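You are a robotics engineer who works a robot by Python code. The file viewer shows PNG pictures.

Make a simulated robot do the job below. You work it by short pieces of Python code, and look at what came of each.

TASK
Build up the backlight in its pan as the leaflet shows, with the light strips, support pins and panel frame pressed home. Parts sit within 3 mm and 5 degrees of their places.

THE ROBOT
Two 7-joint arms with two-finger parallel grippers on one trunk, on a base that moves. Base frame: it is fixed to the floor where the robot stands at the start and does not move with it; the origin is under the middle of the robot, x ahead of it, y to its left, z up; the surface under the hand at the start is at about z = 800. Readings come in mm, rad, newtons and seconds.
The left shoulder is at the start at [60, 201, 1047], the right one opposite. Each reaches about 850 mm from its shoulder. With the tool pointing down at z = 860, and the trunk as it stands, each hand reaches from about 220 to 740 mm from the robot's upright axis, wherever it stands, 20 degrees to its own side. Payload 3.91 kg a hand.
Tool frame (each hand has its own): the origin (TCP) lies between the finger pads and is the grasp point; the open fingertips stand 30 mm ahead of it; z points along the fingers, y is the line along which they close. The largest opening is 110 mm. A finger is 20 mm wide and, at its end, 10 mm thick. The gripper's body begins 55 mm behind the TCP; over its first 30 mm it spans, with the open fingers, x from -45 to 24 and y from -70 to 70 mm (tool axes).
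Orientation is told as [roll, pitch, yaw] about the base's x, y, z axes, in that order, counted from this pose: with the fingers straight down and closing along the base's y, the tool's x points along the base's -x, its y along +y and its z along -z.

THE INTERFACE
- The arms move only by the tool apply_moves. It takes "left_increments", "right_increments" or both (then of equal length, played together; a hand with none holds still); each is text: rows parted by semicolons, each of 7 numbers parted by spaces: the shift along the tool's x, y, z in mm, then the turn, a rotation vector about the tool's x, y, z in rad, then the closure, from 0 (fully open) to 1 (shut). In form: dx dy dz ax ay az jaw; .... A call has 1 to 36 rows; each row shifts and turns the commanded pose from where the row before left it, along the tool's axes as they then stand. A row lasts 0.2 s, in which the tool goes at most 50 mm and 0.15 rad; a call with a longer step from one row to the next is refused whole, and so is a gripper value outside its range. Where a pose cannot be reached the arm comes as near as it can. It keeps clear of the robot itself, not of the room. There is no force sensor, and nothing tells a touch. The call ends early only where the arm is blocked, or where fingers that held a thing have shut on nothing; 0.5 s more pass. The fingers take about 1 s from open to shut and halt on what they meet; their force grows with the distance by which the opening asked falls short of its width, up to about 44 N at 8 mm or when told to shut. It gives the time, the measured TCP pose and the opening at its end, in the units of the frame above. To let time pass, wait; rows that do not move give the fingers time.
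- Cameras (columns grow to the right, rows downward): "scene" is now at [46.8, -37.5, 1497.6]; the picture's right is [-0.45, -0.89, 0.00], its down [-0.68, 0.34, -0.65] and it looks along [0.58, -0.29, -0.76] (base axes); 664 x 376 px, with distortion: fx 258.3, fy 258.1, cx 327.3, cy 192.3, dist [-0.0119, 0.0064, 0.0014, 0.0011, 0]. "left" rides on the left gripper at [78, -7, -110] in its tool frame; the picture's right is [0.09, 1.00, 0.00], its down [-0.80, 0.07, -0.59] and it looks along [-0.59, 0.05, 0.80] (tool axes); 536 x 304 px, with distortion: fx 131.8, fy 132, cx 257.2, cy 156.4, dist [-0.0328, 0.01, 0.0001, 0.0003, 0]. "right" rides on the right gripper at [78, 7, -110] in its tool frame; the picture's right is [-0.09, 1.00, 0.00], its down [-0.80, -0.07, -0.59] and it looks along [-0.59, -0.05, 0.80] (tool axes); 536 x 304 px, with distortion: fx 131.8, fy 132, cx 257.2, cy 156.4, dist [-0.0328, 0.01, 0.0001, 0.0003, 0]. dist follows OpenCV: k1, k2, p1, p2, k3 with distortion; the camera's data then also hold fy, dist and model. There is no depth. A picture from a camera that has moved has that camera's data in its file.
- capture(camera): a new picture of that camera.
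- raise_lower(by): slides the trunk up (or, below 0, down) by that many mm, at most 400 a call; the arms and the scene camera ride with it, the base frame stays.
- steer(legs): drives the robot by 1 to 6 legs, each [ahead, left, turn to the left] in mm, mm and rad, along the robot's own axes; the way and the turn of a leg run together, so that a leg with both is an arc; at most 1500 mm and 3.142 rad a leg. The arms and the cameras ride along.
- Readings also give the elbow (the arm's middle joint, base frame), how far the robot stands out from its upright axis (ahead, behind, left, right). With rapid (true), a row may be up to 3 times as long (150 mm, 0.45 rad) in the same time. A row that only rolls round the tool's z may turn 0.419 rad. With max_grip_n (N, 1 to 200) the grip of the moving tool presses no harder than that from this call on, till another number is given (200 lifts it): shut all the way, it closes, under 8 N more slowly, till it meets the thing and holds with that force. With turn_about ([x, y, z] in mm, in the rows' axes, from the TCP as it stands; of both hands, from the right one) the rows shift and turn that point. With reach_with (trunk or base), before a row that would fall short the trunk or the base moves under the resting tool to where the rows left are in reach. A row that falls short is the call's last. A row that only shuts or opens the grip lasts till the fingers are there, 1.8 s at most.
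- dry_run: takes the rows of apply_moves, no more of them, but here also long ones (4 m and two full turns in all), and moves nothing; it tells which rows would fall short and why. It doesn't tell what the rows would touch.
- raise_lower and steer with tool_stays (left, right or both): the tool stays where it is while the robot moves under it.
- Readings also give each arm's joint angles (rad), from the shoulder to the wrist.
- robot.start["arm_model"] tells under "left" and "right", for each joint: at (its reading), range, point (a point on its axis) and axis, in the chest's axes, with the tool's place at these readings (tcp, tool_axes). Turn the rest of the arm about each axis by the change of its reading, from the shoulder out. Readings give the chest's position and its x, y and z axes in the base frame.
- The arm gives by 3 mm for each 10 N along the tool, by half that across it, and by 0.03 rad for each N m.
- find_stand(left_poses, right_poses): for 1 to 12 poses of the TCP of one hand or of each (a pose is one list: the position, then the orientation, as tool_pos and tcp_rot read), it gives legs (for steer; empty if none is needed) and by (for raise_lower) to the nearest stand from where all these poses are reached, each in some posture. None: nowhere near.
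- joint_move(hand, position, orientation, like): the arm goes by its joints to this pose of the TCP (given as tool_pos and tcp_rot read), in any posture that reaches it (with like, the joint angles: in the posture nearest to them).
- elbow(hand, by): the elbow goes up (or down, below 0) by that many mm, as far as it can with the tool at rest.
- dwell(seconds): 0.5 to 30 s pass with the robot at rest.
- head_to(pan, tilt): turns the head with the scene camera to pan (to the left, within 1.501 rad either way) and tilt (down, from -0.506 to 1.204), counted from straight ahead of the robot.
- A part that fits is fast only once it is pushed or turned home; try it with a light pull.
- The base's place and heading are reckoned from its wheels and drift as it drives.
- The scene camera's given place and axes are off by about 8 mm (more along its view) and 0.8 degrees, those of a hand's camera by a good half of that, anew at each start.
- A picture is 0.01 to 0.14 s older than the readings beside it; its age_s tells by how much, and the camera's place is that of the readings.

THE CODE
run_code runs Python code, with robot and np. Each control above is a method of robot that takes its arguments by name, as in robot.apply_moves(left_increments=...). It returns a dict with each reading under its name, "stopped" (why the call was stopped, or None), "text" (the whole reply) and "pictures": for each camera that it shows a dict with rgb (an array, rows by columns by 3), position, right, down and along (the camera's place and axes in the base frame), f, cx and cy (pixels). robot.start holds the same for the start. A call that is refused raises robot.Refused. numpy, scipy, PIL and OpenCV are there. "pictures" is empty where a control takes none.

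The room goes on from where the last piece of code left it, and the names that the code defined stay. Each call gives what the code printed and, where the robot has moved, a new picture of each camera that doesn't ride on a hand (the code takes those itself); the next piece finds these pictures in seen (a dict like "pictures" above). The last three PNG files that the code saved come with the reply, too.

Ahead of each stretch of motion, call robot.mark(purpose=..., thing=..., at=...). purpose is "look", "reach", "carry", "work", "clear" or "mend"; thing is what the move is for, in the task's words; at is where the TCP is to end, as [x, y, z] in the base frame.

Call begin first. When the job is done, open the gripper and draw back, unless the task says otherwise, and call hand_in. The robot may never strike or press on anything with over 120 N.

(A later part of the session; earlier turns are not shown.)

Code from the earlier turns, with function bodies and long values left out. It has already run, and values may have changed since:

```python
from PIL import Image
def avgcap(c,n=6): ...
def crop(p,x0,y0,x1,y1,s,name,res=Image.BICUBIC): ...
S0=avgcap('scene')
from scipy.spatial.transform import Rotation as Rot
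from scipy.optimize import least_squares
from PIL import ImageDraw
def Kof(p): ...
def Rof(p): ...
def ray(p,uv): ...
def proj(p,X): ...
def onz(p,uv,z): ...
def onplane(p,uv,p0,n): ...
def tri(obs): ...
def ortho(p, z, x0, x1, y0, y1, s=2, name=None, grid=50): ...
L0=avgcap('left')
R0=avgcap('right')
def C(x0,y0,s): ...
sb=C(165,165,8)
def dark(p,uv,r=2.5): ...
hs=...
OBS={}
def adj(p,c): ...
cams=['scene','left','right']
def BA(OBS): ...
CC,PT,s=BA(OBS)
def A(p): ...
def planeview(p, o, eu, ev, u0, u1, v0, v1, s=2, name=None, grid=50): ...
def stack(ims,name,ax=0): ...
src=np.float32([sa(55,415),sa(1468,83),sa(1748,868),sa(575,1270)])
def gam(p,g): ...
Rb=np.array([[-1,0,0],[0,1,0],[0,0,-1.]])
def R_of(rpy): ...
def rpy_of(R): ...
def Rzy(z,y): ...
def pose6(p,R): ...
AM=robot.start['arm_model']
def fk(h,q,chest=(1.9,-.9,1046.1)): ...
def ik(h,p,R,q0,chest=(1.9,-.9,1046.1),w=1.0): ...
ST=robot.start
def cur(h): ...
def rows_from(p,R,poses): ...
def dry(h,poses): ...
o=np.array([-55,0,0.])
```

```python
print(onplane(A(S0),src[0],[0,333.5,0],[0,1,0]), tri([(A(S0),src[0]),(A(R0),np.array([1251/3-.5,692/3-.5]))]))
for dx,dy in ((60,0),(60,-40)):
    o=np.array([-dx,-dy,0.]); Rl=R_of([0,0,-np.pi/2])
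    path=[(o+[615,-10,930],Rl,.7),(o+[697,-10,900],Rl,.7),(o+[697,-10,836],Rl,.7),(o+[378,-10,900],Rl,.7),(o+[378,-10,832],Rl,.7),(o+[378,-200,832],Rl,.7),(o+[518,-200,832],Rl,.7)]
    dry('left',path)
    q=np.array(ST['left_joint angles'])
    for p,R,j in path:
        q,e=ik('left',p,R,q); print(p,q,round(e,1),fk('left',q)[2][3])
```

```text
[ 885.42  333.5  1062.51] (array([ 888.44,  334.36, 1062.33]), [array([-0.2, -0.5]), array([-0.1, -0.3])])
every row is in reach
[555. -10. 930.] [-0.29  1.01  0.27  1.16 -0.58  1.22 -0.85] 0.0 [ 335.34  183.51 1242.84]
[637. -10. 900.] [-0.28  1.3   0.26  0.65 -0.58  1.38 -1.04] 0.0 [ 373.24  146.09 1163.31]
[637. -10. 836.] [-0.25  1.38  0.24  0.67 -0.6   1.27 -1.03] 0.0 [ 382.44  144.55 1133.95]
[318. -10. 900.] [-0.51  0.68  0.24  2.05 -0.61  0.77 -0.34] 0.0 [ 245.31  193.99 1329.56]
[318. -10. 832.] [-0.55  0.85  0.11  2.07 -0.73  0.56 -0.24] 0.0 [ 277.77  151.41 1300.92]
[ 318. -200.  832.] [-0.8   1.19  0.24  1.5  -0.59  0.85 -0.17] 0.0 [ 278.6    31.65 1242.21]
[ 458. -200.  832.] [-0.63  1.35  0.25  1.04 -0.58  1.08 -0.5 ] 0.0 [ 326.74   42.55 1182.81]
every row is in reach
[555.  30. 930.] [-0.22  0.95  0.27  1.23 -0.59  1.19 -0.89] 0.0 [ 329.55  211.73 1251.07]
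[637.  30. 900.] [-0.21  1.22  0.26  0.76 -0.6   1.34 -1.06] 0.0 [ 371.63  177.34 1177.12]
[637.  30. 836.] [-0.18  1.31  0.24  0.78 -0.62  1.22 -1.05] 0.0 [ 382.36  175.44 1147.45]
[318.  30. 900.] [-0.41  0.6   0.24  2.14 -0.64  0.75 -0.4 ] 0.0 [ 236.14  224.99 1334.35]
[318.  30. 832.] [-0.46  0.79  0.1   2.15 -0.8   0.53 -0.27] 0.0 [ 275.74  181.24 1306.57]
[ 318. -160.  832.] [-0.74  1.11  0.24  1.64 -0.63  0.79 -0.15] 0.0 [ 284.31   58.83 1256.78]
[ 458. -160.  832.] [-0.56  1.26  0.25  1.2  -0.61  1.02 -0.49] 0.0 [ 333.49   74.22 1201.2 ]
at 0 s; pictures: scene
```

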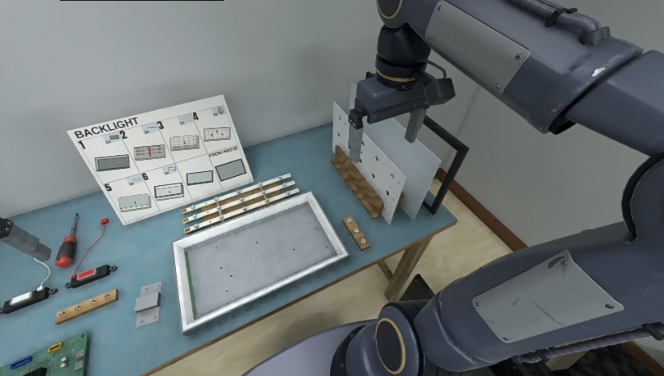

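```python
def upd(r):
    global ST
    ST=dict(ST); ST.update({k:v for k,v in r.items() if k!='pictures'})
    if r.get('stopped'): print('STOPPED:',r['stopped'])
    return r
def snap(c,n=4):
    rs=[robot.capture(camera=c) for i in range(n)]; ps=[r['pictures'][c] for r in rs]
    p=dict(ps[-1]); p['rgb']=np.clip(np.mean([q['rgb'].astype(float) for q in ps],0)+.5,0,255).astype(np.uint8)
    p['cam']=c; p['st']={k:v for k,v in ST.items() if k not in('pictures','arm_model','text')}
    return p
robot.mark(purpose='reach',thing='light strips',at=[480,299,1138])
r=upd(robot.steer(legs=[[60,-40,0]])); print(r['text'])
S1,L1,R1=snap('scene'),snap('left'),snap('right')
print(robot.capture(camera='left')['text'])
stack([ortho(A(p),807,290,730,-340,230,1.4) for p in (S1,L1,R1)],'a.png')
```

```text
time: 1.4
left_tool_pos: [482.2, 297.8, 1138.5]
left_tcp_rot: [0.001, 0.005, -0.003]
left_width: 109.9
left_joint angles: [0.049, 0.145, -0.03, 1.454, -0.346, 1.52, -0.065]
left_elbow: [170.1, 276.1, 1359.3]
right_tool_pos: [395.5, -334.9, 1203.5]
right_tcp_rot: [0.0, 0.004, -0.001]
right_width: 109.8
right_joint angles: [0.276, -0.108, 0.363, 1.557, -0.312, 1.712, 0.044]
right_elbow: [86.3, -347.4, 1364.5]
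trunk travel left (down, up): [-491.0, 99.0]
robot x, y, heading: [62.5, -37.5, -0.004]
stands out: [467.0, 287.0, 408.0, 368.0]
chest position: [62.0, -39.0, 1046.3]
chest axes: [[1.0, -0.0016, -0.0016], [0.0016, 1.0, 0.0001], [0.0016, -0.0001, 1.0]]
head pan, tilt: [-0.464, 0.867]
taken
at 1 s; pictures: scene, a.png
```

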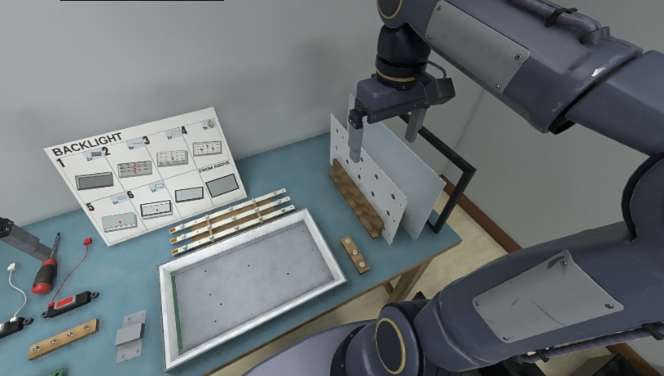

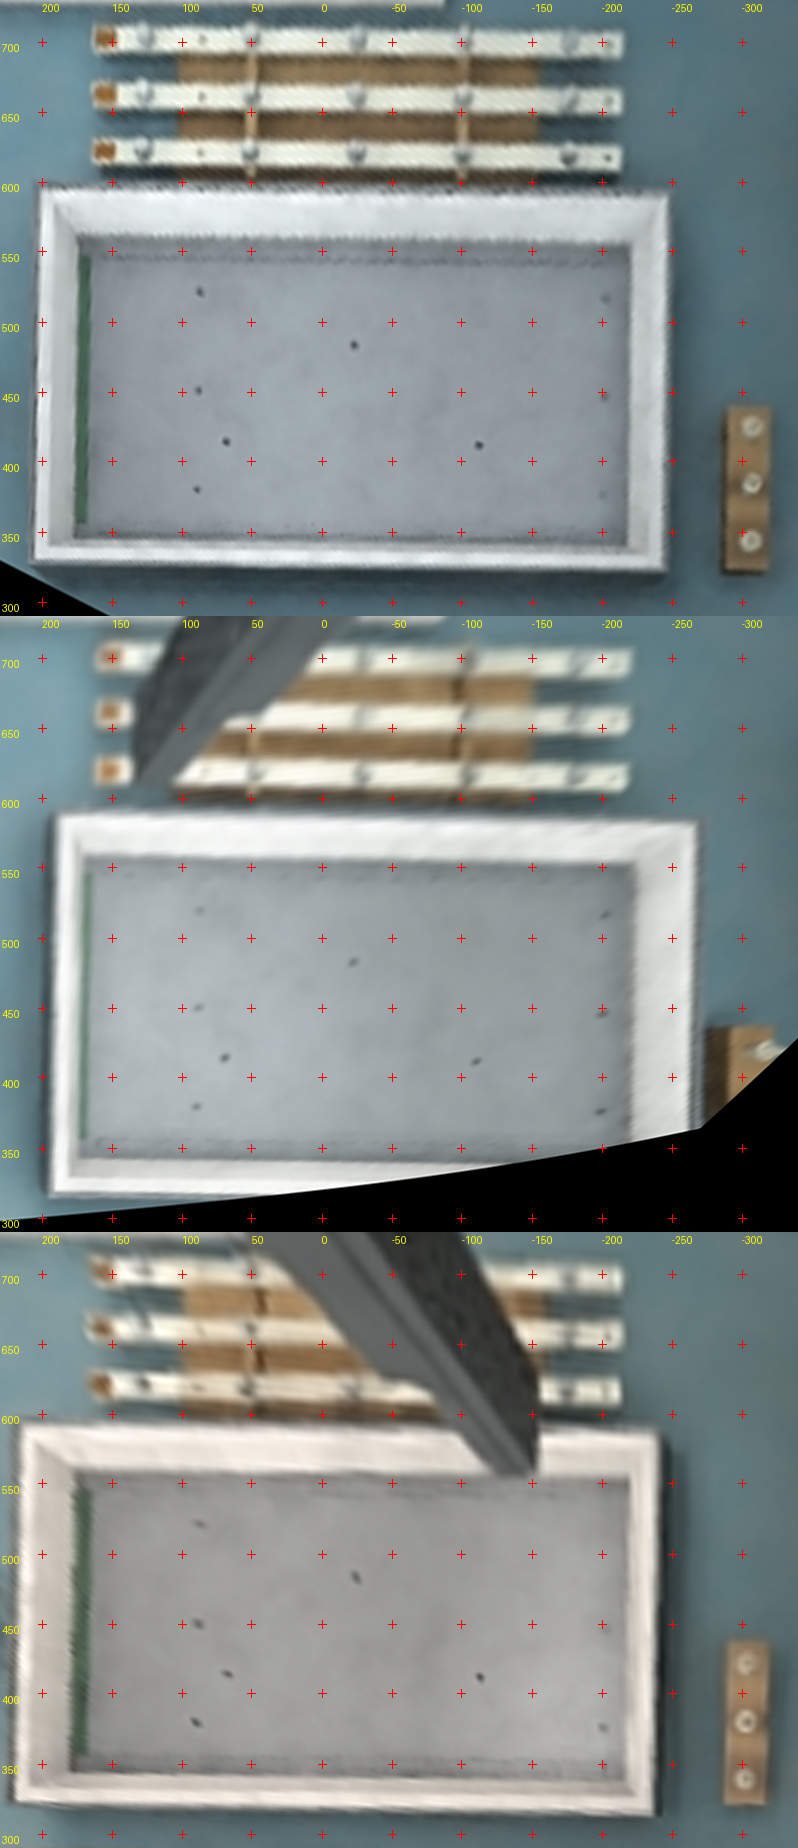

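```python
from scipy.spatial.transform import Slerp
JAW={'left':0.,'right':0.}
def jw(w): return float(np.clip(1-w/110,0,1))
def plan(h,wps,v=40,wv=.13,start=None,blend=25,ease=True,nmin=1):
    # wps: list of (p,R,jaw); returns sampled poses along a rounded polyline
    p0,R0_=start if start is not None else cur(h)
    ps=[p0]+[np.array(w[0],float) for w in wps]; Rs=[R0_]+[w[1] for w in wps]
    js=[JAW[h]]
    for w in wps: js.append(js[-1] if w[2] is None else w[2])
    T=[0]
    for i in range(len(wps)):
        vv=wps[i][3] if len(wps[i])>3 else v
        T.append(T[-1]+max(np.linalg.norm(ps[i+1]-ps[i])/vv,Rot.from_matrix(Rs[i].T@Rs[i+1]).magnitude()/wv,1e-3))
    T=np.array(T); tot=T[-1]
    if ease and tot>1.5:
        n=int(np.ceil(tot+1)); w=np.ones(n); w[0]=w[-1]=.5
    else:
        n=max(nmin,int(np.ceil(tot))); w=np.ones(n)
    ts=np.minimum(np.cumsum(w)/w.sum()*tot,tot)
    sl=Slerp(T,Rot.from_matrix(Rs)); ps=np.array(ps)
    return [(np.array([np.interp(t,T,ps[:,k]) for k in range(3)]),sl(t).as_matrix(),float(np.interp(t,T,js))) for t in ts]
CMD={}
def show(h):
    p,R=cur(h); s='%s pos %s rpy %s w %.1f elbow %s chest %s t %.1f'%(h,p,ST[h+'_tcp_rot'],ST[h+'_width'],ST[h+'_elbow'],ST['chest position'],ST['time'])
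    if h in CMD: s+=' | err %s %s'%(p-CMD[h][0],1000*Rot.from_matrix(R@CMD[h][1].T).as_rotvec())
    print(s)
def play(pl,starts=None,**kw):
    n=max(len(v) for v in pl.values()); st={h:(starts[h] if starts and h in starts else cur(h)) for h in pl}
    pl={h:v+[v[-1]]*(n-len(v)) for h,v in pl.items()}
    for i in range(0,n,36):
        a={h+'_increments':rows_from(*st[h],pl[h][i:i+36]) for h in pl}
        r=upd(robot.apply_moves(**a,**kw))
        for h in pl:
            e=pl[h][i:i+36][-1]; CMD[h]=(e[0],e[1]); JAW[h]=e[2]; st[h]=CMD[h]
        if r['stopped']: print(r['text']); break
    for h in pl: show(h)
    return r
def go(h,wps,v=40,wv=.13,start=None,hold=0,**kw):
    pl=plan(h,wps,v,wv,start); pl=pl+[pl[-1]]*hold
    return play({h:pl},{h:start} if start is not None else None,**kw)
def big(p,name,s=3):
    im=Image.fromarray(p['rgb']); im.resize((im.width*s,im.height*s),Image.BICUBIC).save(name)
RS=R_of([0,0,-np.pi/2-0.013])
robot.mark(purpose='reach',thing='light strip',at=[617,-10,838])
r=go('left',[([520,70,985],RS,jw(28))]); print(r['text']); print(r['pictures'].keys())
L2=snap('left'); big(L2,'a.png')
```

```text
left pos [518.8  69.1 984.8] rpy [0.002, 0.002, -1.579] w 28.3 elbow [292.5, 240.8, 1327.5] chest [61.6, -39.2, 1046.4] t 5.2 | err [-1.2 -0.9 -0.2] [ 1.98 -2.02  4.79]
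time: 5.2
left_tool_pos: [518.8, 69.1, 984.8]
left_tcp_rot: [0.002, 0.002, -1.579]
left_width: 28.3
left_joint angles: [-0.129, 0.539, 0.271, 1.695, -0.524, 1.115, -0.929]
left_elbow: [292.5, 240.8, 1327.5]
right_tool_pos: [394.7, -335.3, 1202.9]
right_tcp_rot: [0.0, 0.003, -0.001]
right_width: 109.8
right_joint angles: [0.276, -0.11, 0.361, 1.557, -0.312, 1.712, 0.044]
right_elbow: [84.3, -346.7, 1362.8]
left joints allow a turn about the tool's z of: [2.269, -5.236]
trunk travel left (down, up): [-491.0, 99.0]
robot x, y, heading: [62.4, -37.4, -0.004]
stands out: [514.0, 287.0, 351.0, 368.0]
chest position: [61.6, -39.2, 1046.4]
chest axes: [[1.0, -0.0015, -0.0014], [0.0015, 1.0, 0.0003], [0.0014, -0.0003, 1.0]]
head pan, tilt: [-0.464, 0.867]
dict_keys([])
at 5 s; pictures: scene, a.png
```

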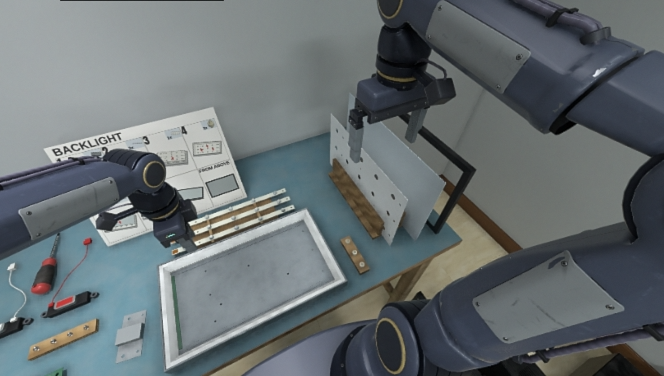

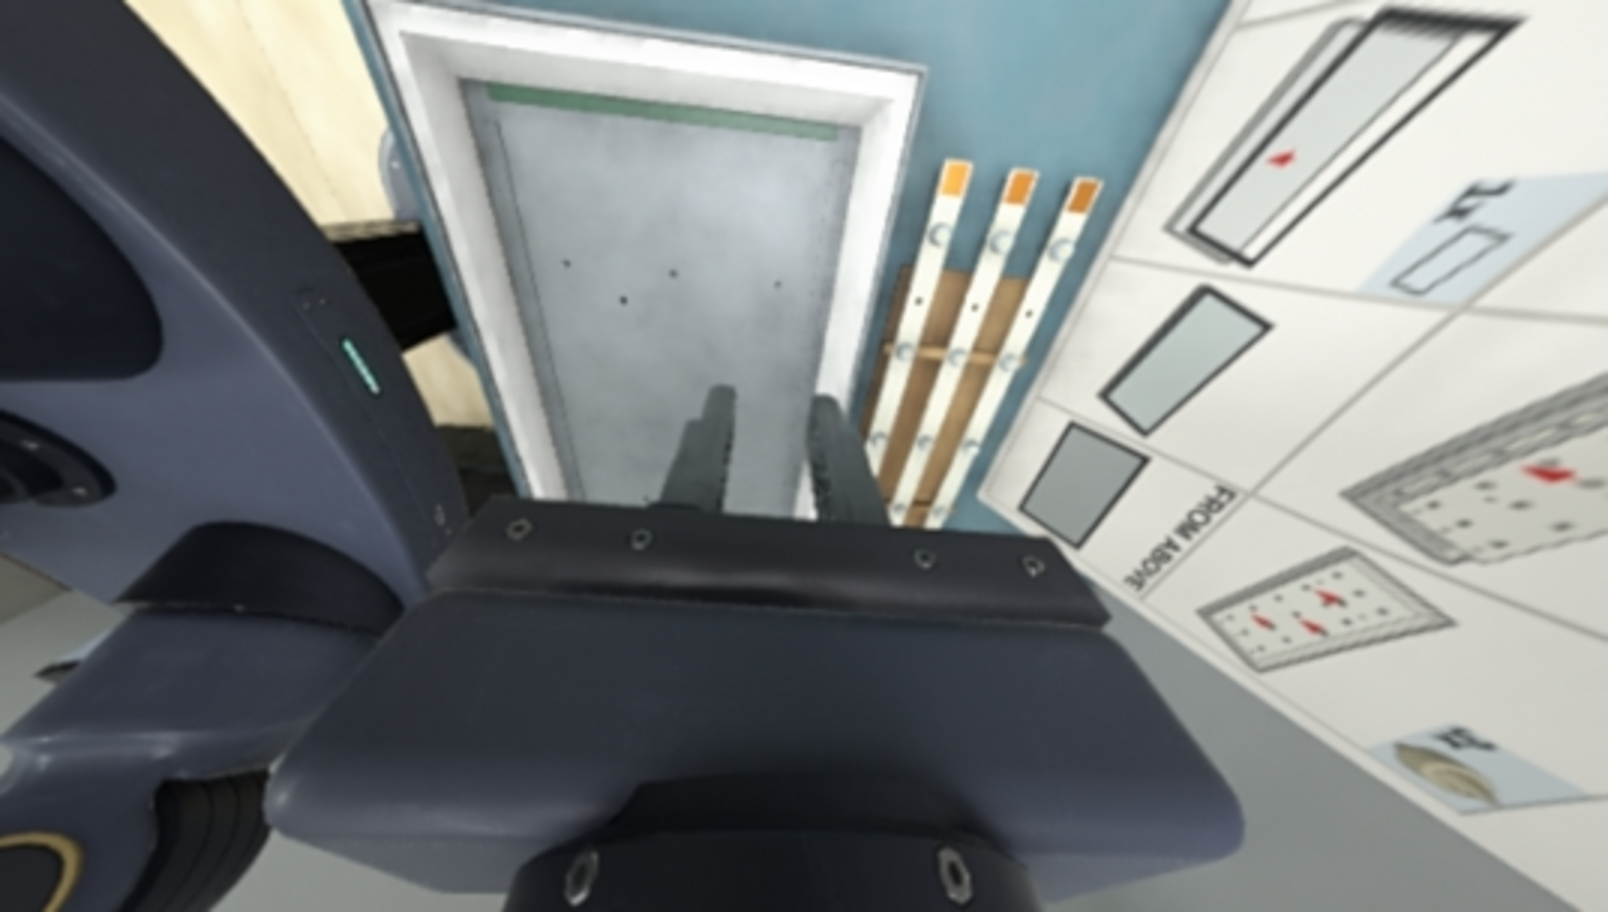

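```python
r=go('left',[([617,-6,880],RS,jw(28))],start=CMD['left'])
L3=snap('left'); big(L3,'a.png'); S3=snap('scene'); R3=snap('right')
ev=np.array([156,0,260.]); ev/=np.linalg.norm(ev)
stack([planeview(A(p),[731,0,802],[0,-1,0],ev,-340,95,0,305,2.4,grid=0) for p in (L2,L3)],'b.png')
crop(L2,110,0,380,180,6,'c.png')
```

```text
left pos [614.7  -5.1 879. ] rpy [0.001, 0.004, -1.579] w 28.3 elbow [400.8, 168.6, 1237.2] chest [62.1, -39.5, 1046.4] t 6.9 | err [-2.3  0.9 -1. ] [ 3.99 -1.04  4.79]
at 7 s; pictures: scene, a.png, b.png, c.png
```

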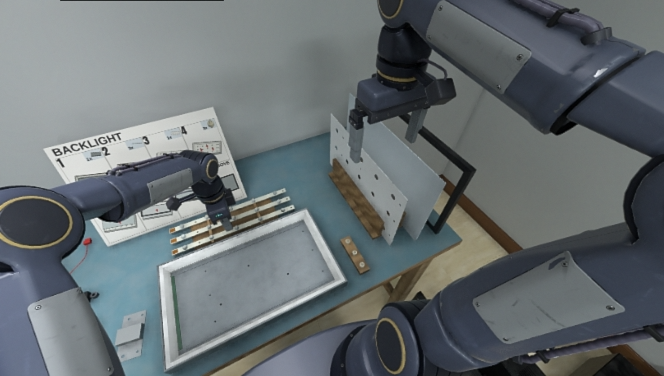

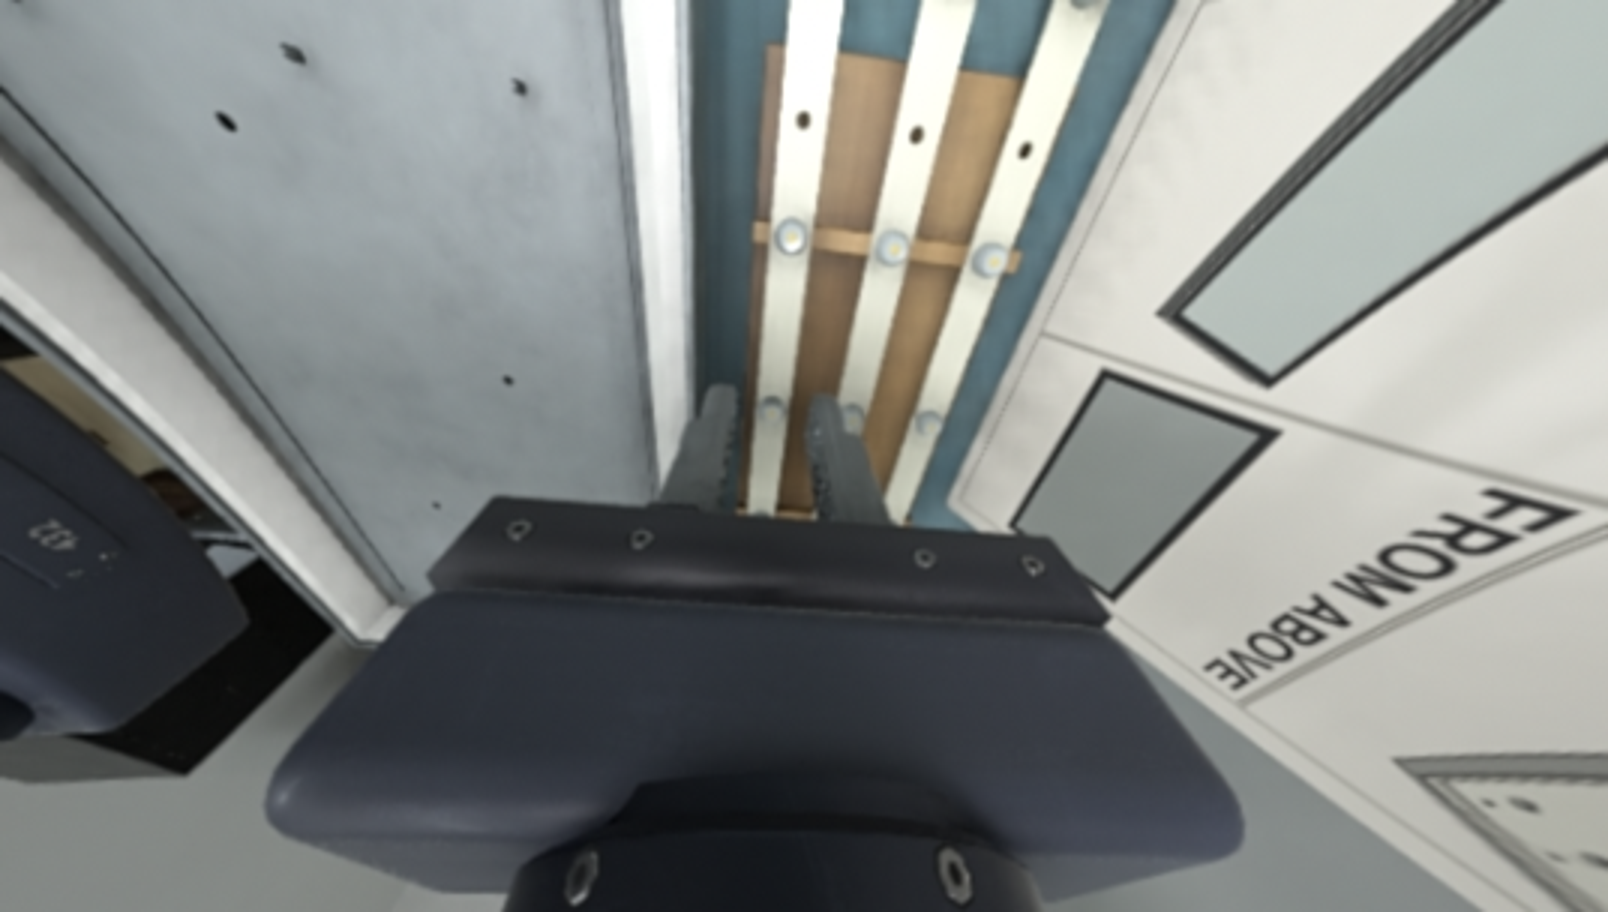

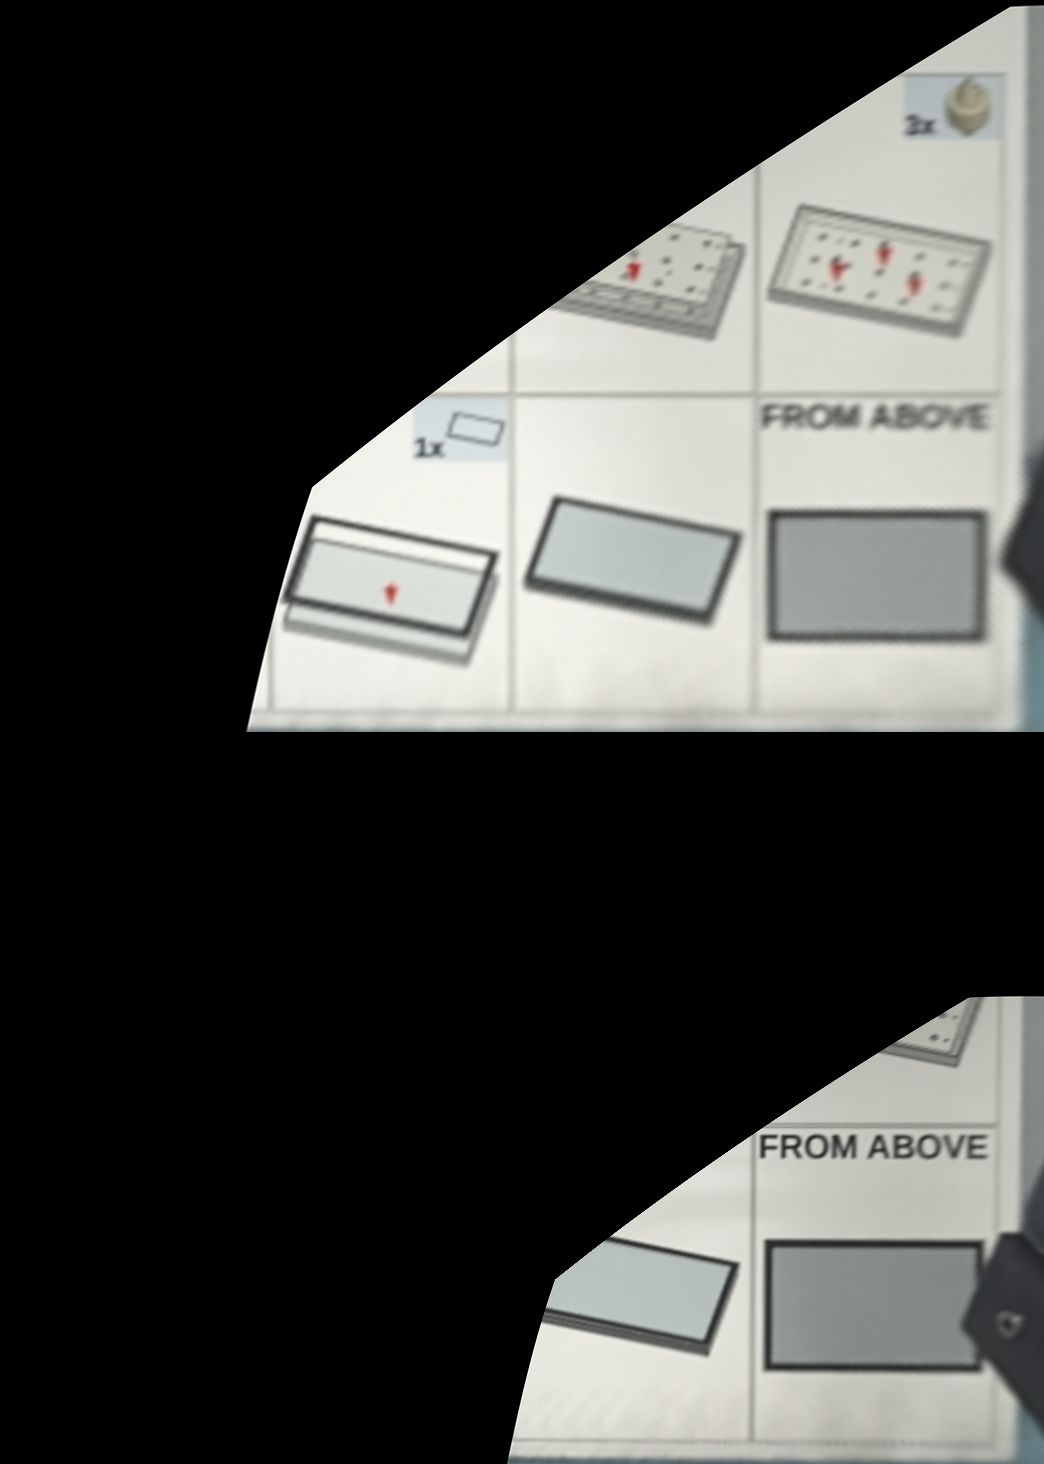

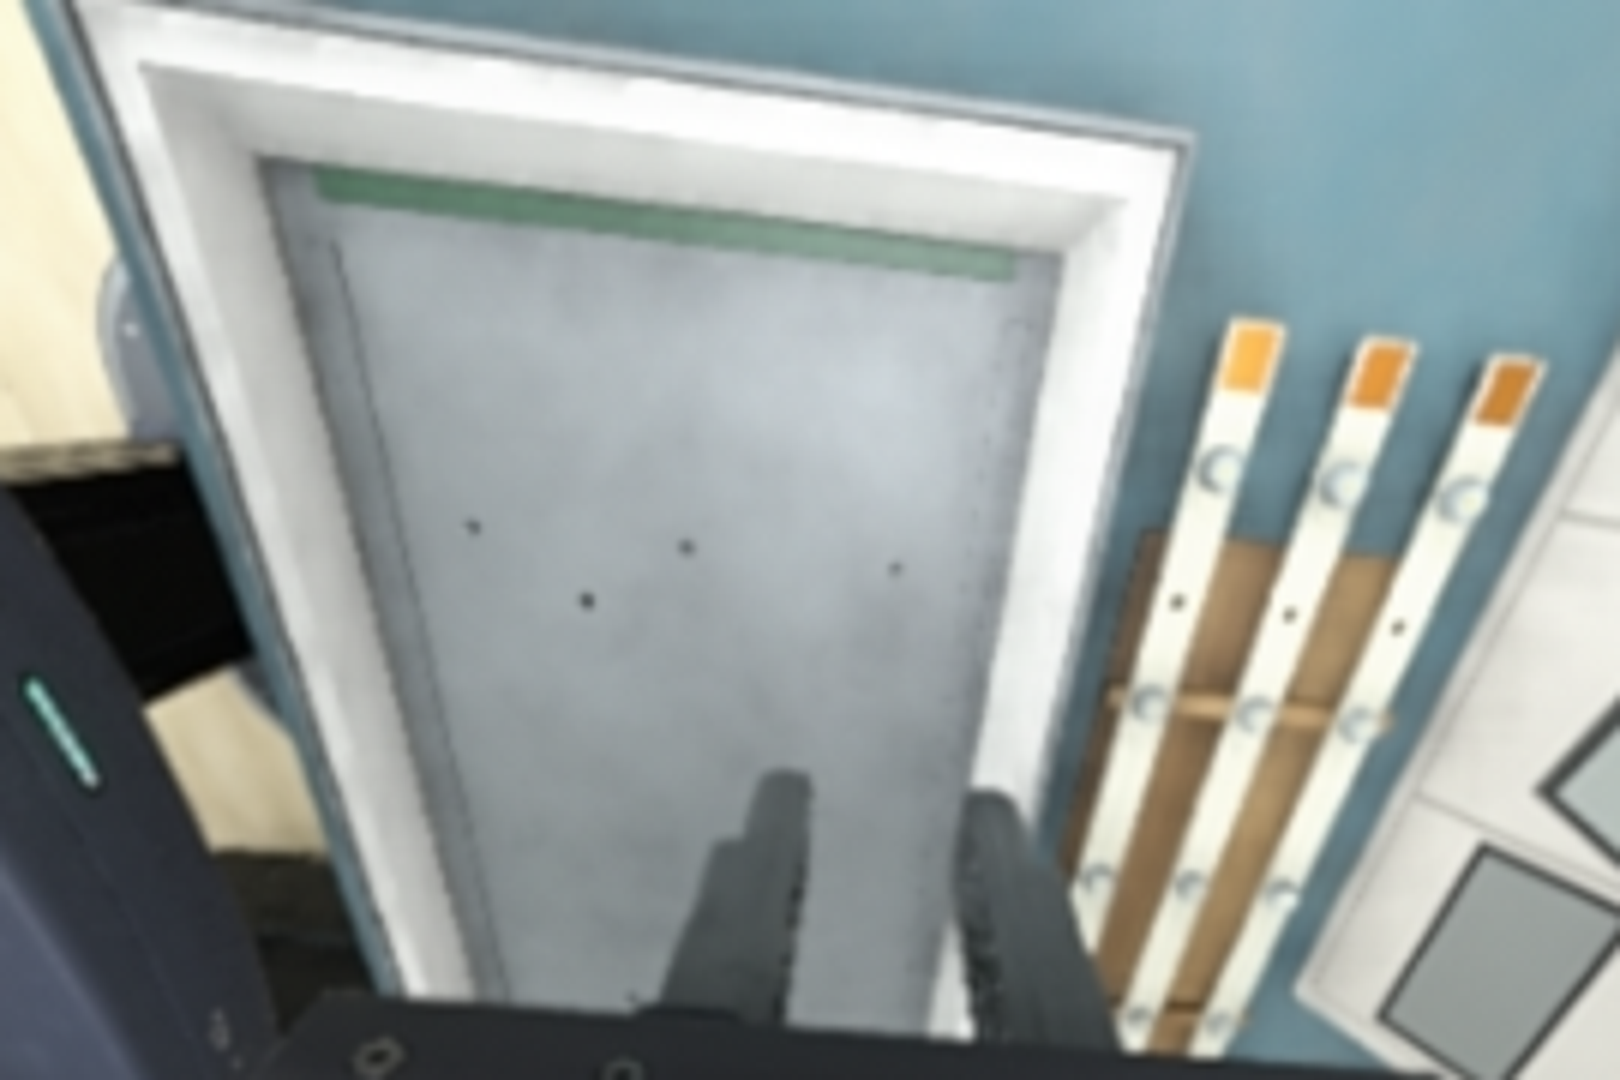

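```python
for p,n,sd in ((S0,'S0',0),(L0,'L0',0),(R0,'R0',0),(S1,'S1',1),(L1,'L1',1),(R1,'R1',1),(L2,'L2',1),(L3,'L3',1)): p['id']=n; p['stand']=sd
OB=[]  # (pic, name, uv, sigma)
for k,o in OBS.items():
    for p,uv in o: OB.append((p,k,np.array(uv),.25 if len(k)==2 else .7))
def addd(p,k,X=None,uv=None,r=2.5,sg=.25):
    u0=proj(A(p),PT[k] if X is None else X) if uv is None else np.array(uv)
    u=dark(p,u0,r); OB.append((p,k,u,sg)); print(p['id'],k,u,u-u0)
for p in (S1,L1,R1):
    for k in hs:
        if (p['id'],k) in (('R1','B1'),('R1','B2'),('S1','B3')): continue
        addd(p,k,PT[k]+[1,0,0],r=2.0)
c2=C(110,0,6); c3=C(0,0,3)
for k,uv in dict(A3=(474,526),A2=(687,547),A1=(896,568),P1=(587,600),H1=(1178,602),H2=(1290,614),H3=(1399,627)).items(): addd(L2,k,uv=c2(*uv),r=2.2)
for k,uv in dict(P1=(226,121),P2=(508,380),P3=(436,505),H1=(804,119),H2=(917,134),H3=(1025,150)).items(): addd(L3,k,uv=c3(*uv),r=5 if k=='P1' else 4 if k[0]=='H' else 2.5)
for k,uv in dict(H1=(361,454),H2=(345,379),H3=(329,307),G1=(1047,208),G2=(1015,145),G3=(984,84)).items(): OB.append((S0,k,sb(*uv),.35))
def tcam(h):
    # camera in tool frame, corrected
    p0={'left':L0,'right':R0}[h]; s=-1 if h=='left' else 1
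    q=dict(p0); q['position']=np.array([78,7*s,-110.]); 
    q['right']=np.array([-.088*s,.9961,0]); q['down']=np.array([-.8008,-.0709*s,-.5946]); q['along']=np.array([-.5923,-.0523*s,.804])
    return q
for p in (L0,L1,L2,L3):
    st=p.get('st',robot.start); R=R_of(st['left_tcp_rot']); print(R.T@(p['position']-st['left_tool_pos']),Rot.from_matrix(Rof(tcam('left')).T@R.T@Rof(p)).as_rotvec()*1000)
def mark(p,x0,y0,x1,y1,s,pts=(),lines=(),name=None,col=(255,0,0),g=1):
    im=Image.fromarray(gam(p,g)['rgb']).crop((x0,y0,x1,y1)); im=im.resize((im.width*s,im.height*s),Image.BICUBIC); d=ImageDraw.Draw(im)
    f=lambda uv:((uv[0]+.5-x0)*s,(uv[1]+.5-y0)*s)
    for uv in pts:
        a,b=f(uv); d.line([a-5,b,a+5,b],fill=col); d.line([a,b-5,a,b+5],fill=col)
    for l in lines: d.line([f(u) for u in l],fill=col)
    if name: im.save(name)
    return im
def fing(h,w):
    t=A(tcam(h)); out=[]
    for s in (1,-1): out.append(proj(t,[[10,s*w/2,-10],[10,s*w/2,30],[10,s*(w/2+10),30],[10,s*(w/2+10),0]])); out.append(proj(t,[[10,s*w/2,30],[-10,s*w/2,30],[-10,s*w/2,-10]]))
    return out
stack([mark(L3,190,115,340,180,10,lines=fing('left',28.3),g=.7),mark(L0,190,115,340,180,10,lines=fing('left',110),g=.7)],'a.png')
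crop(L3,60,0,200,60,12,'b.png')
```

```text
S1 A1 [205.18 270.66] [-0.15  0.08]
S1 A2 [209.72 294.12] [-0.05 -0.01]
S1 A3 [214.9  320.76] [-0.12  0.16]
S1 B1 [302.69 230.69] [-0.05  0.18]
S1 B2 [312.2 249.4] [0.26 0.2 ]
S1 P1 [220.51 303.64] [0.08 0.22]
S1 P2 [248.23 265.16] [0.04 0.1 ]
S1 P3 [287.53 273.3 ] [-0.04  0.28]
L1 A1 [190.26  97.68] [ 0.16 -0.6 ]
L1 A2 [185.89  72.29] [ 0.15 -0.18]
L1 A3 [180.39  40.11] [ 0.09 -0.58]
L1 B1 [94.49 88.2 ] [ 0.   -0.28]
L1 B2 [77.2  58.89] [-0.08 -0.77]
L1 B3 [51.39 19.38] [-0.34 -0.98]
L1 P1 [175.93  56.17] [ 0.02 -0.49]
L1 P2 [150.8   81.56] [-0.25 -0.52]
L1 P3 [105.46  47.18] [-0.17 -0.83]
R1 A1 [367.07 113.96] [0.09 0.  ]
R1 A2 [375.09  94.5 ] [ 0.12 -0.22]
R1 A3 [384.68  71.5 ] [ 0.42 -0.42]
R1 B3 [296.55  78.5 ] [ 0.22 -0.52]
R1 P1 [373.32  83.91] [-0.02 -0.36]
R1 P2 [341.13 106.49] [-0.09 -0.12]
R1 P3 [321.    87.78] [ 0.18 -0.41]
L2 A3 [188.43  87.34] [-0.07  0.17]
L2 A2 [223.98  90.79] [-0.02  0.12]
L2 A1 [258.81  94.35] [-0.02  0.18]
L2 P1 [207.34  99.68] [0.01 0.18]
L2 H1 [305.82  99.9 ] [-0.01  0.06]
L2 H2 [324.47 102.02] [-0.03  0.19]
L2 H3 [342.55 104.16] [-0.12  0.16]
L3 P1 [74.99 40.21] [0.16 0.37]
L3 P2 [168.92 126.36] [0.08 0.2 ]
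L3 P3 [145.03 168.02] [0.19 0.18]
L3 H1 [267.34  39.6 ] [-0.16  0.43]
L3 H2 [305.07  44.61] [-0.1   0.45]
L3 H3 [341.28  49.74] [0.11 0.24]
[  76.12   -8.07 -110.38] [-3.12 -0.35 -1.6 ]
[  78.03   -8.72 -110.22] [-3.38 -0.09 -0.85]
[  77.56   -7.71 -110.86] [-0.58 -0.93  0.25]
[  77.     -5.52 -110.8 ] [ 1.2  -3.09  2.37]
at 7 s; pictures: a.png, b.png
```

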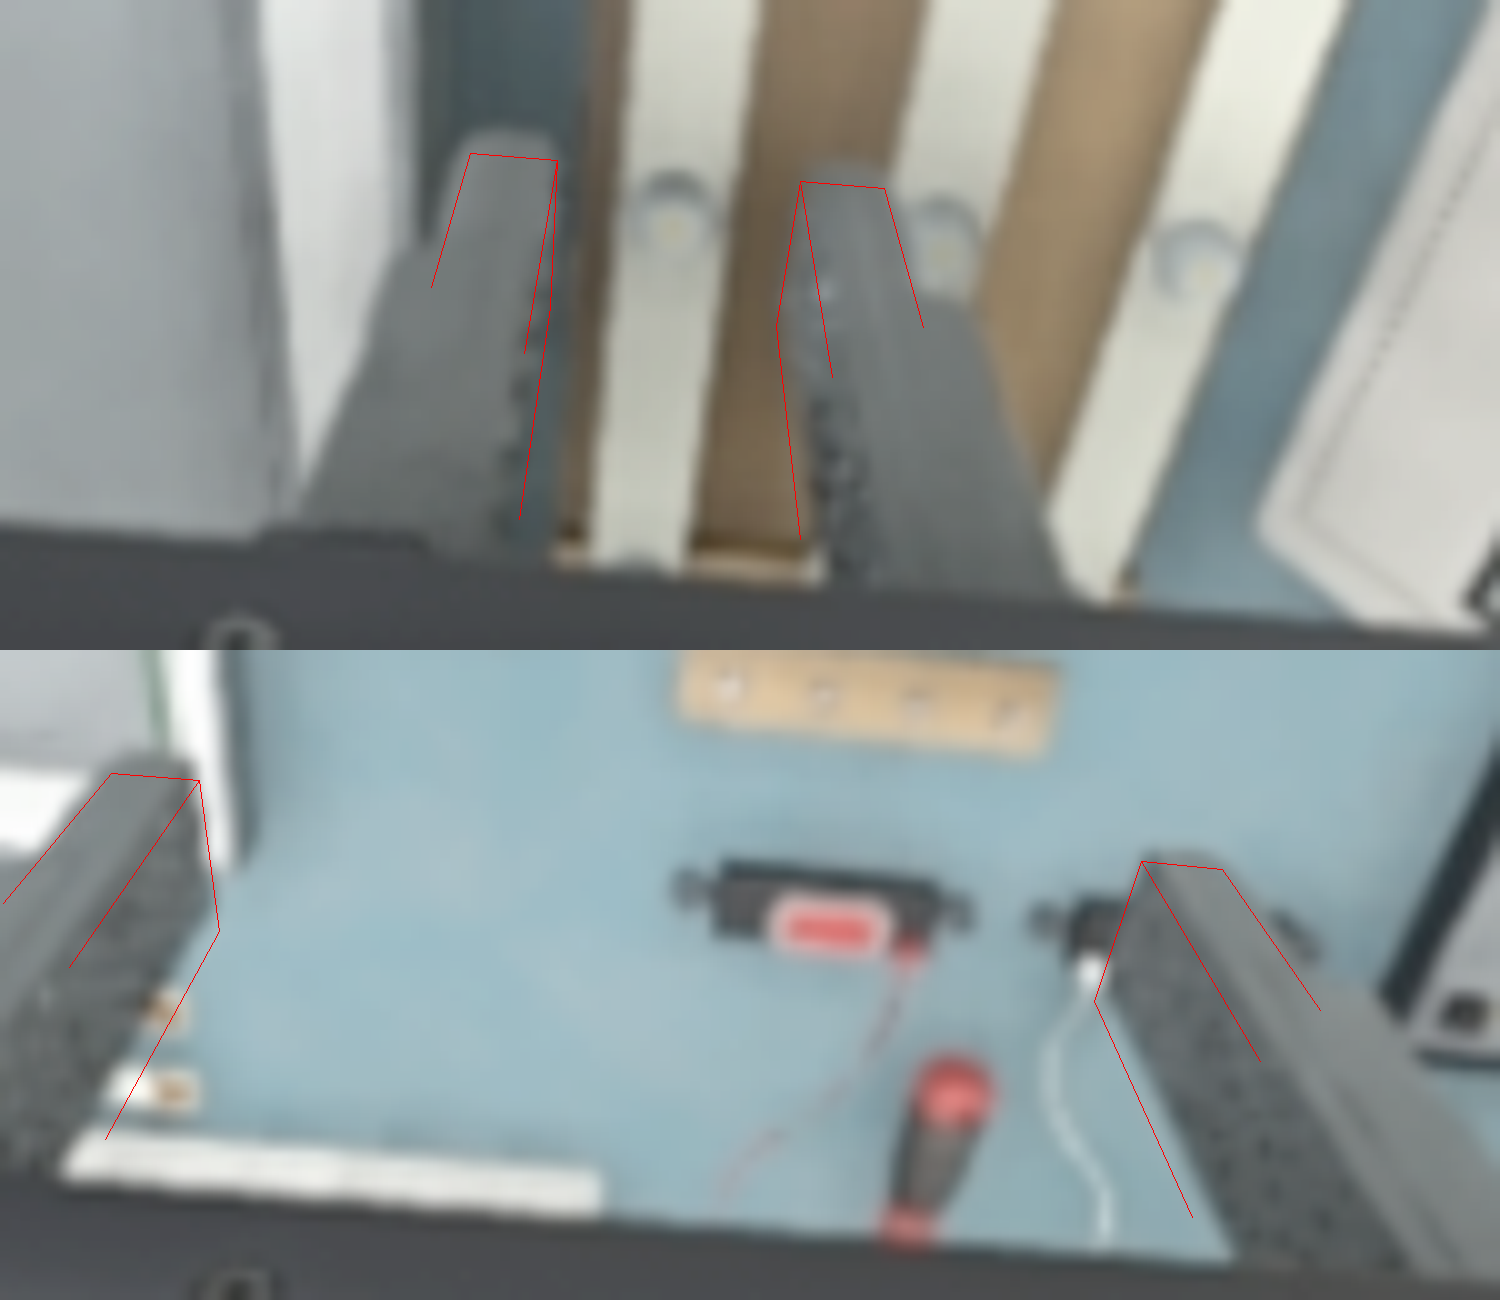

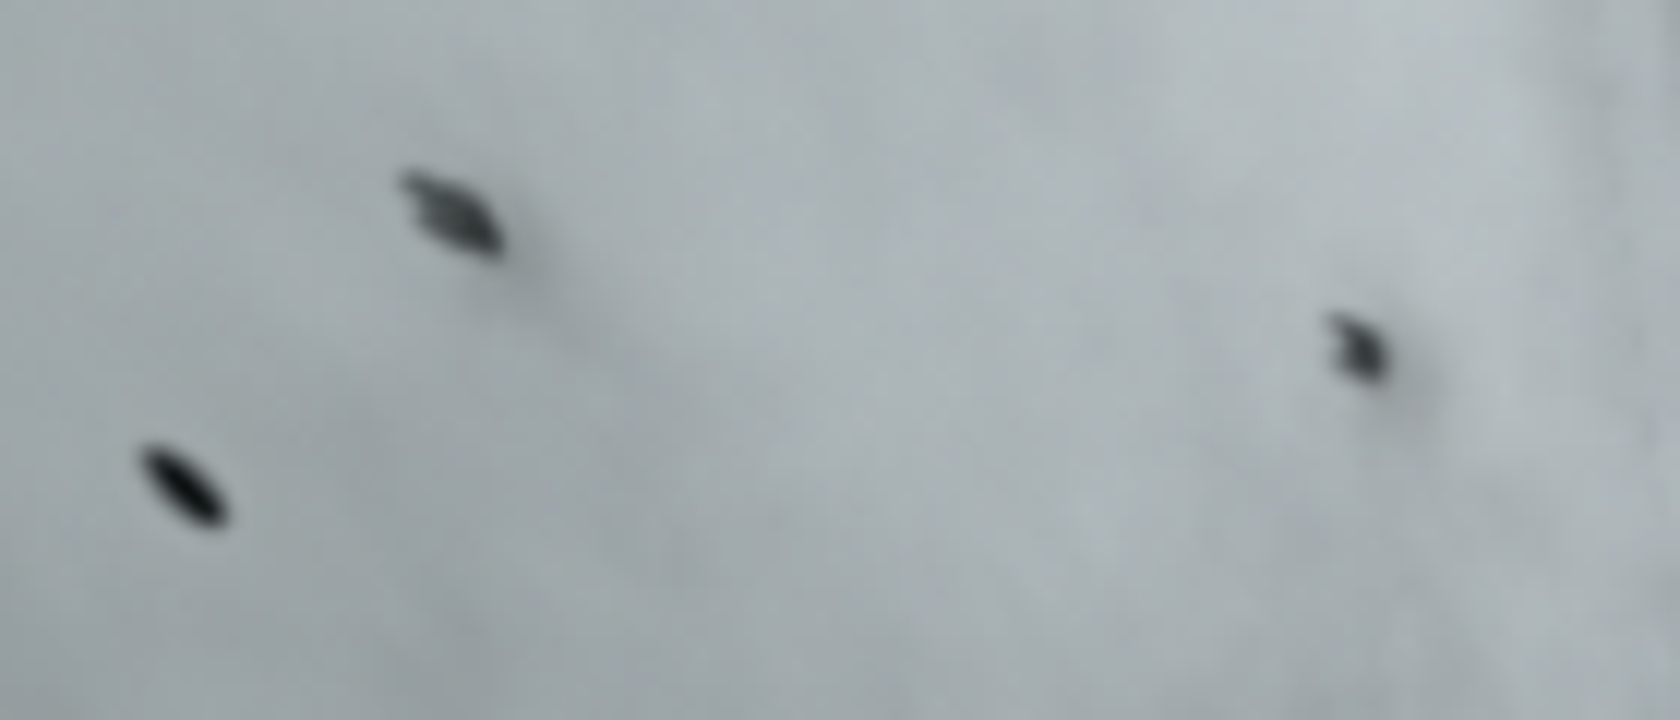

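```python
def toolpose(p):
    t=tcam(p['cam']); R=Rof(p)@Rof(t).T; return p['position']-R@t['position'],R
for p in (L0,L1,L2,L3,R0,R1,R3):
    a,b=toolpose(p); print(a,1000*rpy_of(b))
cf=C(190,115,10)
FOB=[('left',[10,-19.15,30],cf(511,133)),('left',[10,19.15,30],cf(845,162)),('left',[10,-60,30],cf(155,751-650)),('left',[10,60,30],cf(1180,846-650))]
from scipy.sparse import lil_matrix
def standT(s,c=np.array([450,0,0.])):
    R=Rot.from_rotvec([0,0,s[2]]).as_matrix(); return R,c-R@c+np.array([s[0],s[1],0])
def BA2(OB,ref,extra=None,pn=(.3,.0007),verbose=True):
    pics={}
    for o in OB: pics[o[0]['id']]=o[0]
    ids=list(pics); ks=sorted({o[1] for o in OB}); sts=sorted({p['stand'] for p in pics.values()}-{ref})
    X0=[]
    for k in ks:
        ob=[(A(o[0]),o[2]) for o in OB if o[1]==k]
        X0.append(PT[k] if k in PT else tri(ob)[0] if len(ob)>1 else onz(*ob[0],810))
    X0=np.array(X0); ki={k:i for i,k in enumerate(ks)}
    G={i:(np.array([ki[o[1]] for o in OB if o[0]['id']==i]),np.array([o[2] for o in OB if o[0]['id']==i]),np.array([o[3] for o in OB if o[0]['id']==i])) for i in ids}
    n1=18+3*len(sts); n2=n1+6*len(ids)
    def camof(x,j):
        p=pics[ids[j]]; c=x[6*cams.index(p['cam']):][:6]
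        q=adj(adj(p,x[n1+6*j:n1+6*j+6]),c)
        if p['stand']!=ref:
            R,t=standT(x[18+3*sts.index(p['stand']):][:3]); q['position']=R@q['position']+t
            for a in('right','down','along'): q[a]=R@q[a]
        return q
    def f(x):
        X=x[n2:].reshape(-1,3); r=[]
        for j,i in enumerate(ids):
            g=G[i]; r.append(((proj(camof(x,j),X[g[0]])-g[1])/g[2][:,None]).ravel())
        for j,i in enumerate(ids):
            r+= [x[n1+6*j:][:3]/pn[0],x[n1+6*j+3:][:3]/pn[1]]
        for i,c in enumerate(cams):
            m=1 if c=='scene' else .55
            r+=[x[6*i:6*i+3]/(np.array([5,5,8])*m),x[6*i+3:6*i+6]/(0.009*m)]
        for h,Xt,uv in FOB: r.append((proj(adj(tcam(h),x[6*cams.index(h):][:6]),Xt)-uv)/np.array([.4,.8]))
        for j in range(len(sts)): r.append(x[18+3*j:][:3]/[3,3,.005])
        r.append(((X-X0)/100).ravel())
        if extra: r.append(np.array(extra(dict(zip(ks,X)))))
        return np.concatenate(r)
    x0=np.r_[np.concatenate([CC[c] for c in cams]),np.zeros(n2-18),X0.ravel()]
    s=least_squares(f,x0,loss='soft_l1',f_scale=1.5,x_scale='jac',max_nfev=30)
    cov=np.linalg.inv(s.jac.T@s.jac); sd=np.sqrt(np.diag(cov))
    for i,c in enumerate(cams): CC[c]=s.x[6*i:6*i+6]; print(c,CC[c][:3],np.degrees(CC[c][3:]),'+-',sd[6*i:6*i+3],np.degrees(sd[6*i+3:6*i+6]))
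    print('cost',s.cost,'stands',sts,s.x[18:n1].reshape(-1,3)*[1,1,1000])
    for j,i in enumerate(ids):
        pics[i]['fit']=camof(s.x,j); pics[i]['fit'].pop('fit',None); g=G[i]
        e=proj(pics[i]['fit'],s.x[n2:].reshape(-1,3)[g[0]])-g[1]
        if verbose: print(i,s.x[n1+6*j:][:6]*[1,1,1,1e3,1e3,1e3],'rms',np.sqrt((e**2).mean()).round(2),'worst',ks[g[0][np.abs(e).max(1).argmax()]],np.abs(e).max().round(2))
    PT.update(dict(zip(ks,s.x[n2:].reshape(-1,3))))
    return dict(zip(ks,sd[n2:].reshape(-1,3)))
def ex(P):
    r=[]
    for grp in (['A1','A2','A3','B1','B2','B3'],['P1','P2','P3'],['H1','H2','H3','G1','G2','G3']):
        z=np.array([P[k][2] for k in grp]); r+=list((z-z.mean())/.1)
    for a,b in (('A1','B1'),('A2','B2'),('A3','B3')): r+=list((P[a]-P[b]-(P['A2']-P['B2']))[:2]/.1)
    r+=list((P['A1']+P['A3']-2*P['A2'])[:2]/.1)
    return r
SD=BA2(OB,1,ex)
for k in SD: print(k,PT[k],SD[k])
```

```text
[ 422.12  337.71 1138.42] [ 0.05 -0.22  0.08]
[ 482.54  296.1  1138.98] [ 0.72  1.58 -2.37]
[517.96  68.59 985.7 ] [    1.45     1.37 -1579.76]
[615.75  -6.02 879.7 ] [   -0.19     5.1  -1582.74]
[ 334.47 -294.19 1202.78] [0.1  0.27 0.03]
[ 394.24 -335.88 1203.46] [-0.37  3.14 -1.8 ]
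[ 394.06 -336.33 1203.5 ] [ 0.54  1.2  -1.12]
scene [-0.68  4.05 14.41] [-0.2  -0.08  0.02] +- [2.66 3.19 1.93] [0.22 0.2  0.15]
left [-0.09  4.03  1.16] [ 0.34  0.43 -0.43] +- [0.39 0.6  0.78] [0.12 0.11 0.11]
right [3.29 1.41 0.01] [-0.11  0.1  -0.08] +- [1.82 1.93 1.77] [0.19 0.16 0.15]
cost 22.098120325829218 stands [0] [[ 0.07 -0.24 -0.75]]
S0 [-0.   -0.04  0.03  0.21  0.02  0.13] rms 0.18 worst panNR 0.69
R0 [-0.02  0.04  0.   -0.09 -0.09  0.02] rms 0.19 worst panNR 0.64
L0 [ 0.05 -0.04 -0.07  0.22 -0.08  0.03] rms 0.22 worst panNL 0.9
S1 [-0.    0.06 -0.02 -0.23 -0.03 -0.13] rms 0.06 worst B2 0.14
L1 [ 0.03  0.05  0.01 -0.06 -0.01 -0.05] rms 0.1 worst A2 0.22
R1 [ 0.05 -0.02 -0.    0.06  0.13 -0.04] rms 0.08 worst A1 0.22
L2 [ 0.28 -0.11 -0.06  0.2   0.51  0.18] rms 0.1 worst P1 0.2
L3 [-0.26  0.18  0.17 -0.3  -0.18 -0.25] rms 0.06 worst P2 0.12
A1 [521.03  88.42 808.67] [0.45 0.46 1.17]
A2 [451.1   89.21 808.67] [0.45 0.4  1.17]
A3 [381.16  89.99 808.67] [0.53 0.47 1.16]
B1 [ 518.56 -199.85  808.67] [0.82 0.96 1.17]
B2 [ 448.64 -199.05  808.66] [0.82 0.92 1.17]
B3 [ 378.74 -198.26  808.64] [0.86 0.93 1.17]
G1 [ 615.44 -198.86  811.29] [2.04 1.64 1.53]
G2 [ 655.67 -200.02  811.29] [2.17 1.71 1.53]
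G3 [ 696.74 -201.19  811.29] [2.32 1.78 1.53]
H1 [618.72  87.81 811.3 ] [0.5  0.55 1.52]
H2 [659.1   87.43 811.29] [0.67 0.61 1.52]
H3 [699.45  87.   811.29] [0.9  0.68 1.52]
P1 [415.71  69.56 807.58] [0.53 0.43 1.08]
P2 [484.88 -21.26 807.56] [0.52 0.57 1.09]
P3 [ 414.1  -110.17  807.56] [0.68 0.71 1.09]
con1 [618.12 155.54 811.98] [5.01 3.21 6.15]
con2 [658.53 155.3  811.82] [3.02 1.73 3.61]
con3 [697.74 154.98 812.83] [3.41 1.83 3.79]
difNB [ 335.11 -480.8   808.72] [ 3.77  6.14 10.73]
difNT [ 337.7  -483.31 1062.69] [4.02 7.27 8.11]
end1 [ 615.43 -211.06  811.66] [2.43 2.36 2.99]
end2 [ 655.67 -211.66  810.77] [2.73 2.48 3.17]
end3 [ 695.43 -211.85  811.46] [3.07 2.6  3.33]
frNB [ 326.14 -549.05  812.95] [ 3.79  7.68 11.32]
frNT [ 326.56 -552.31 1083.05] [3.81 9.25 7.71]
panFL [583.35 196.76 829.34] [2.51 1.75 3.47]
panFR [ 578.64 -240.55  830.64] [2.14 2.4  2.68]
panNL [321.32 199.53 827.4 ] [1.32 1.38 2.46]
panNR [ 315.16 -239.26  836.3 ] [2.78 2.26 7.16]
pin1 [ 341.67 -298.94  822.07] [2.9  2.56 7.56]
pin2 [ 381.34 -299.63  821.94] [3.59 2.72 8.21]
pin3 [ 423.49 -301.02  819.11] [1.52 2.29 2.14]
refFB [ 743.31 -404.91  811.48] [4.21 4.88 3.88]
refNB [ 357.96 -405.89  808.74] [3.78 4.45 9.78]
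refNT [ 358.03 -407.32 1023.11] [3.67 4.29 6.99]
tabNR [ 281.62 -618.7   794.68] [ 3.15  8.54 11.  ]
at 7 s; pictures: none, as the robot has not moved
```

```python
RS=R_of([0,0,-np.pi/2-0.010])
r=go('left',[([618.5,-6,851],RS,jw(28))],start=CMD['left'],v=20)
L4=snap('left'); L4['id']='L4'; L4['stand']=1; big(L4,'a.png'); print(toolpose(L4)[0],rpy_of(toolpose(L4)[1])*1000)
S4=snap('scene'); R4=snap('right')
stack([ortho(A(p),812,590,730,-70,115,5,grid=10) for p in (L3,L4)],'b.png',1)
```

```text
left pos [618.2  -5.1 849.9] rpy [0.002, 0.002, -1.579] w 28.3 elbow [411.6, 164.8, 1221.1] chest [62.1, -39.5, 1046.4] t 7.6 | err [-0.3  0.9 -1.1] [ 1.98 -2.02  1.79]
[618.29  -6.08 850.06] [    1.41     4.52 -1581.99]
at 8 s; pictures: scene, a.png, b.png
```

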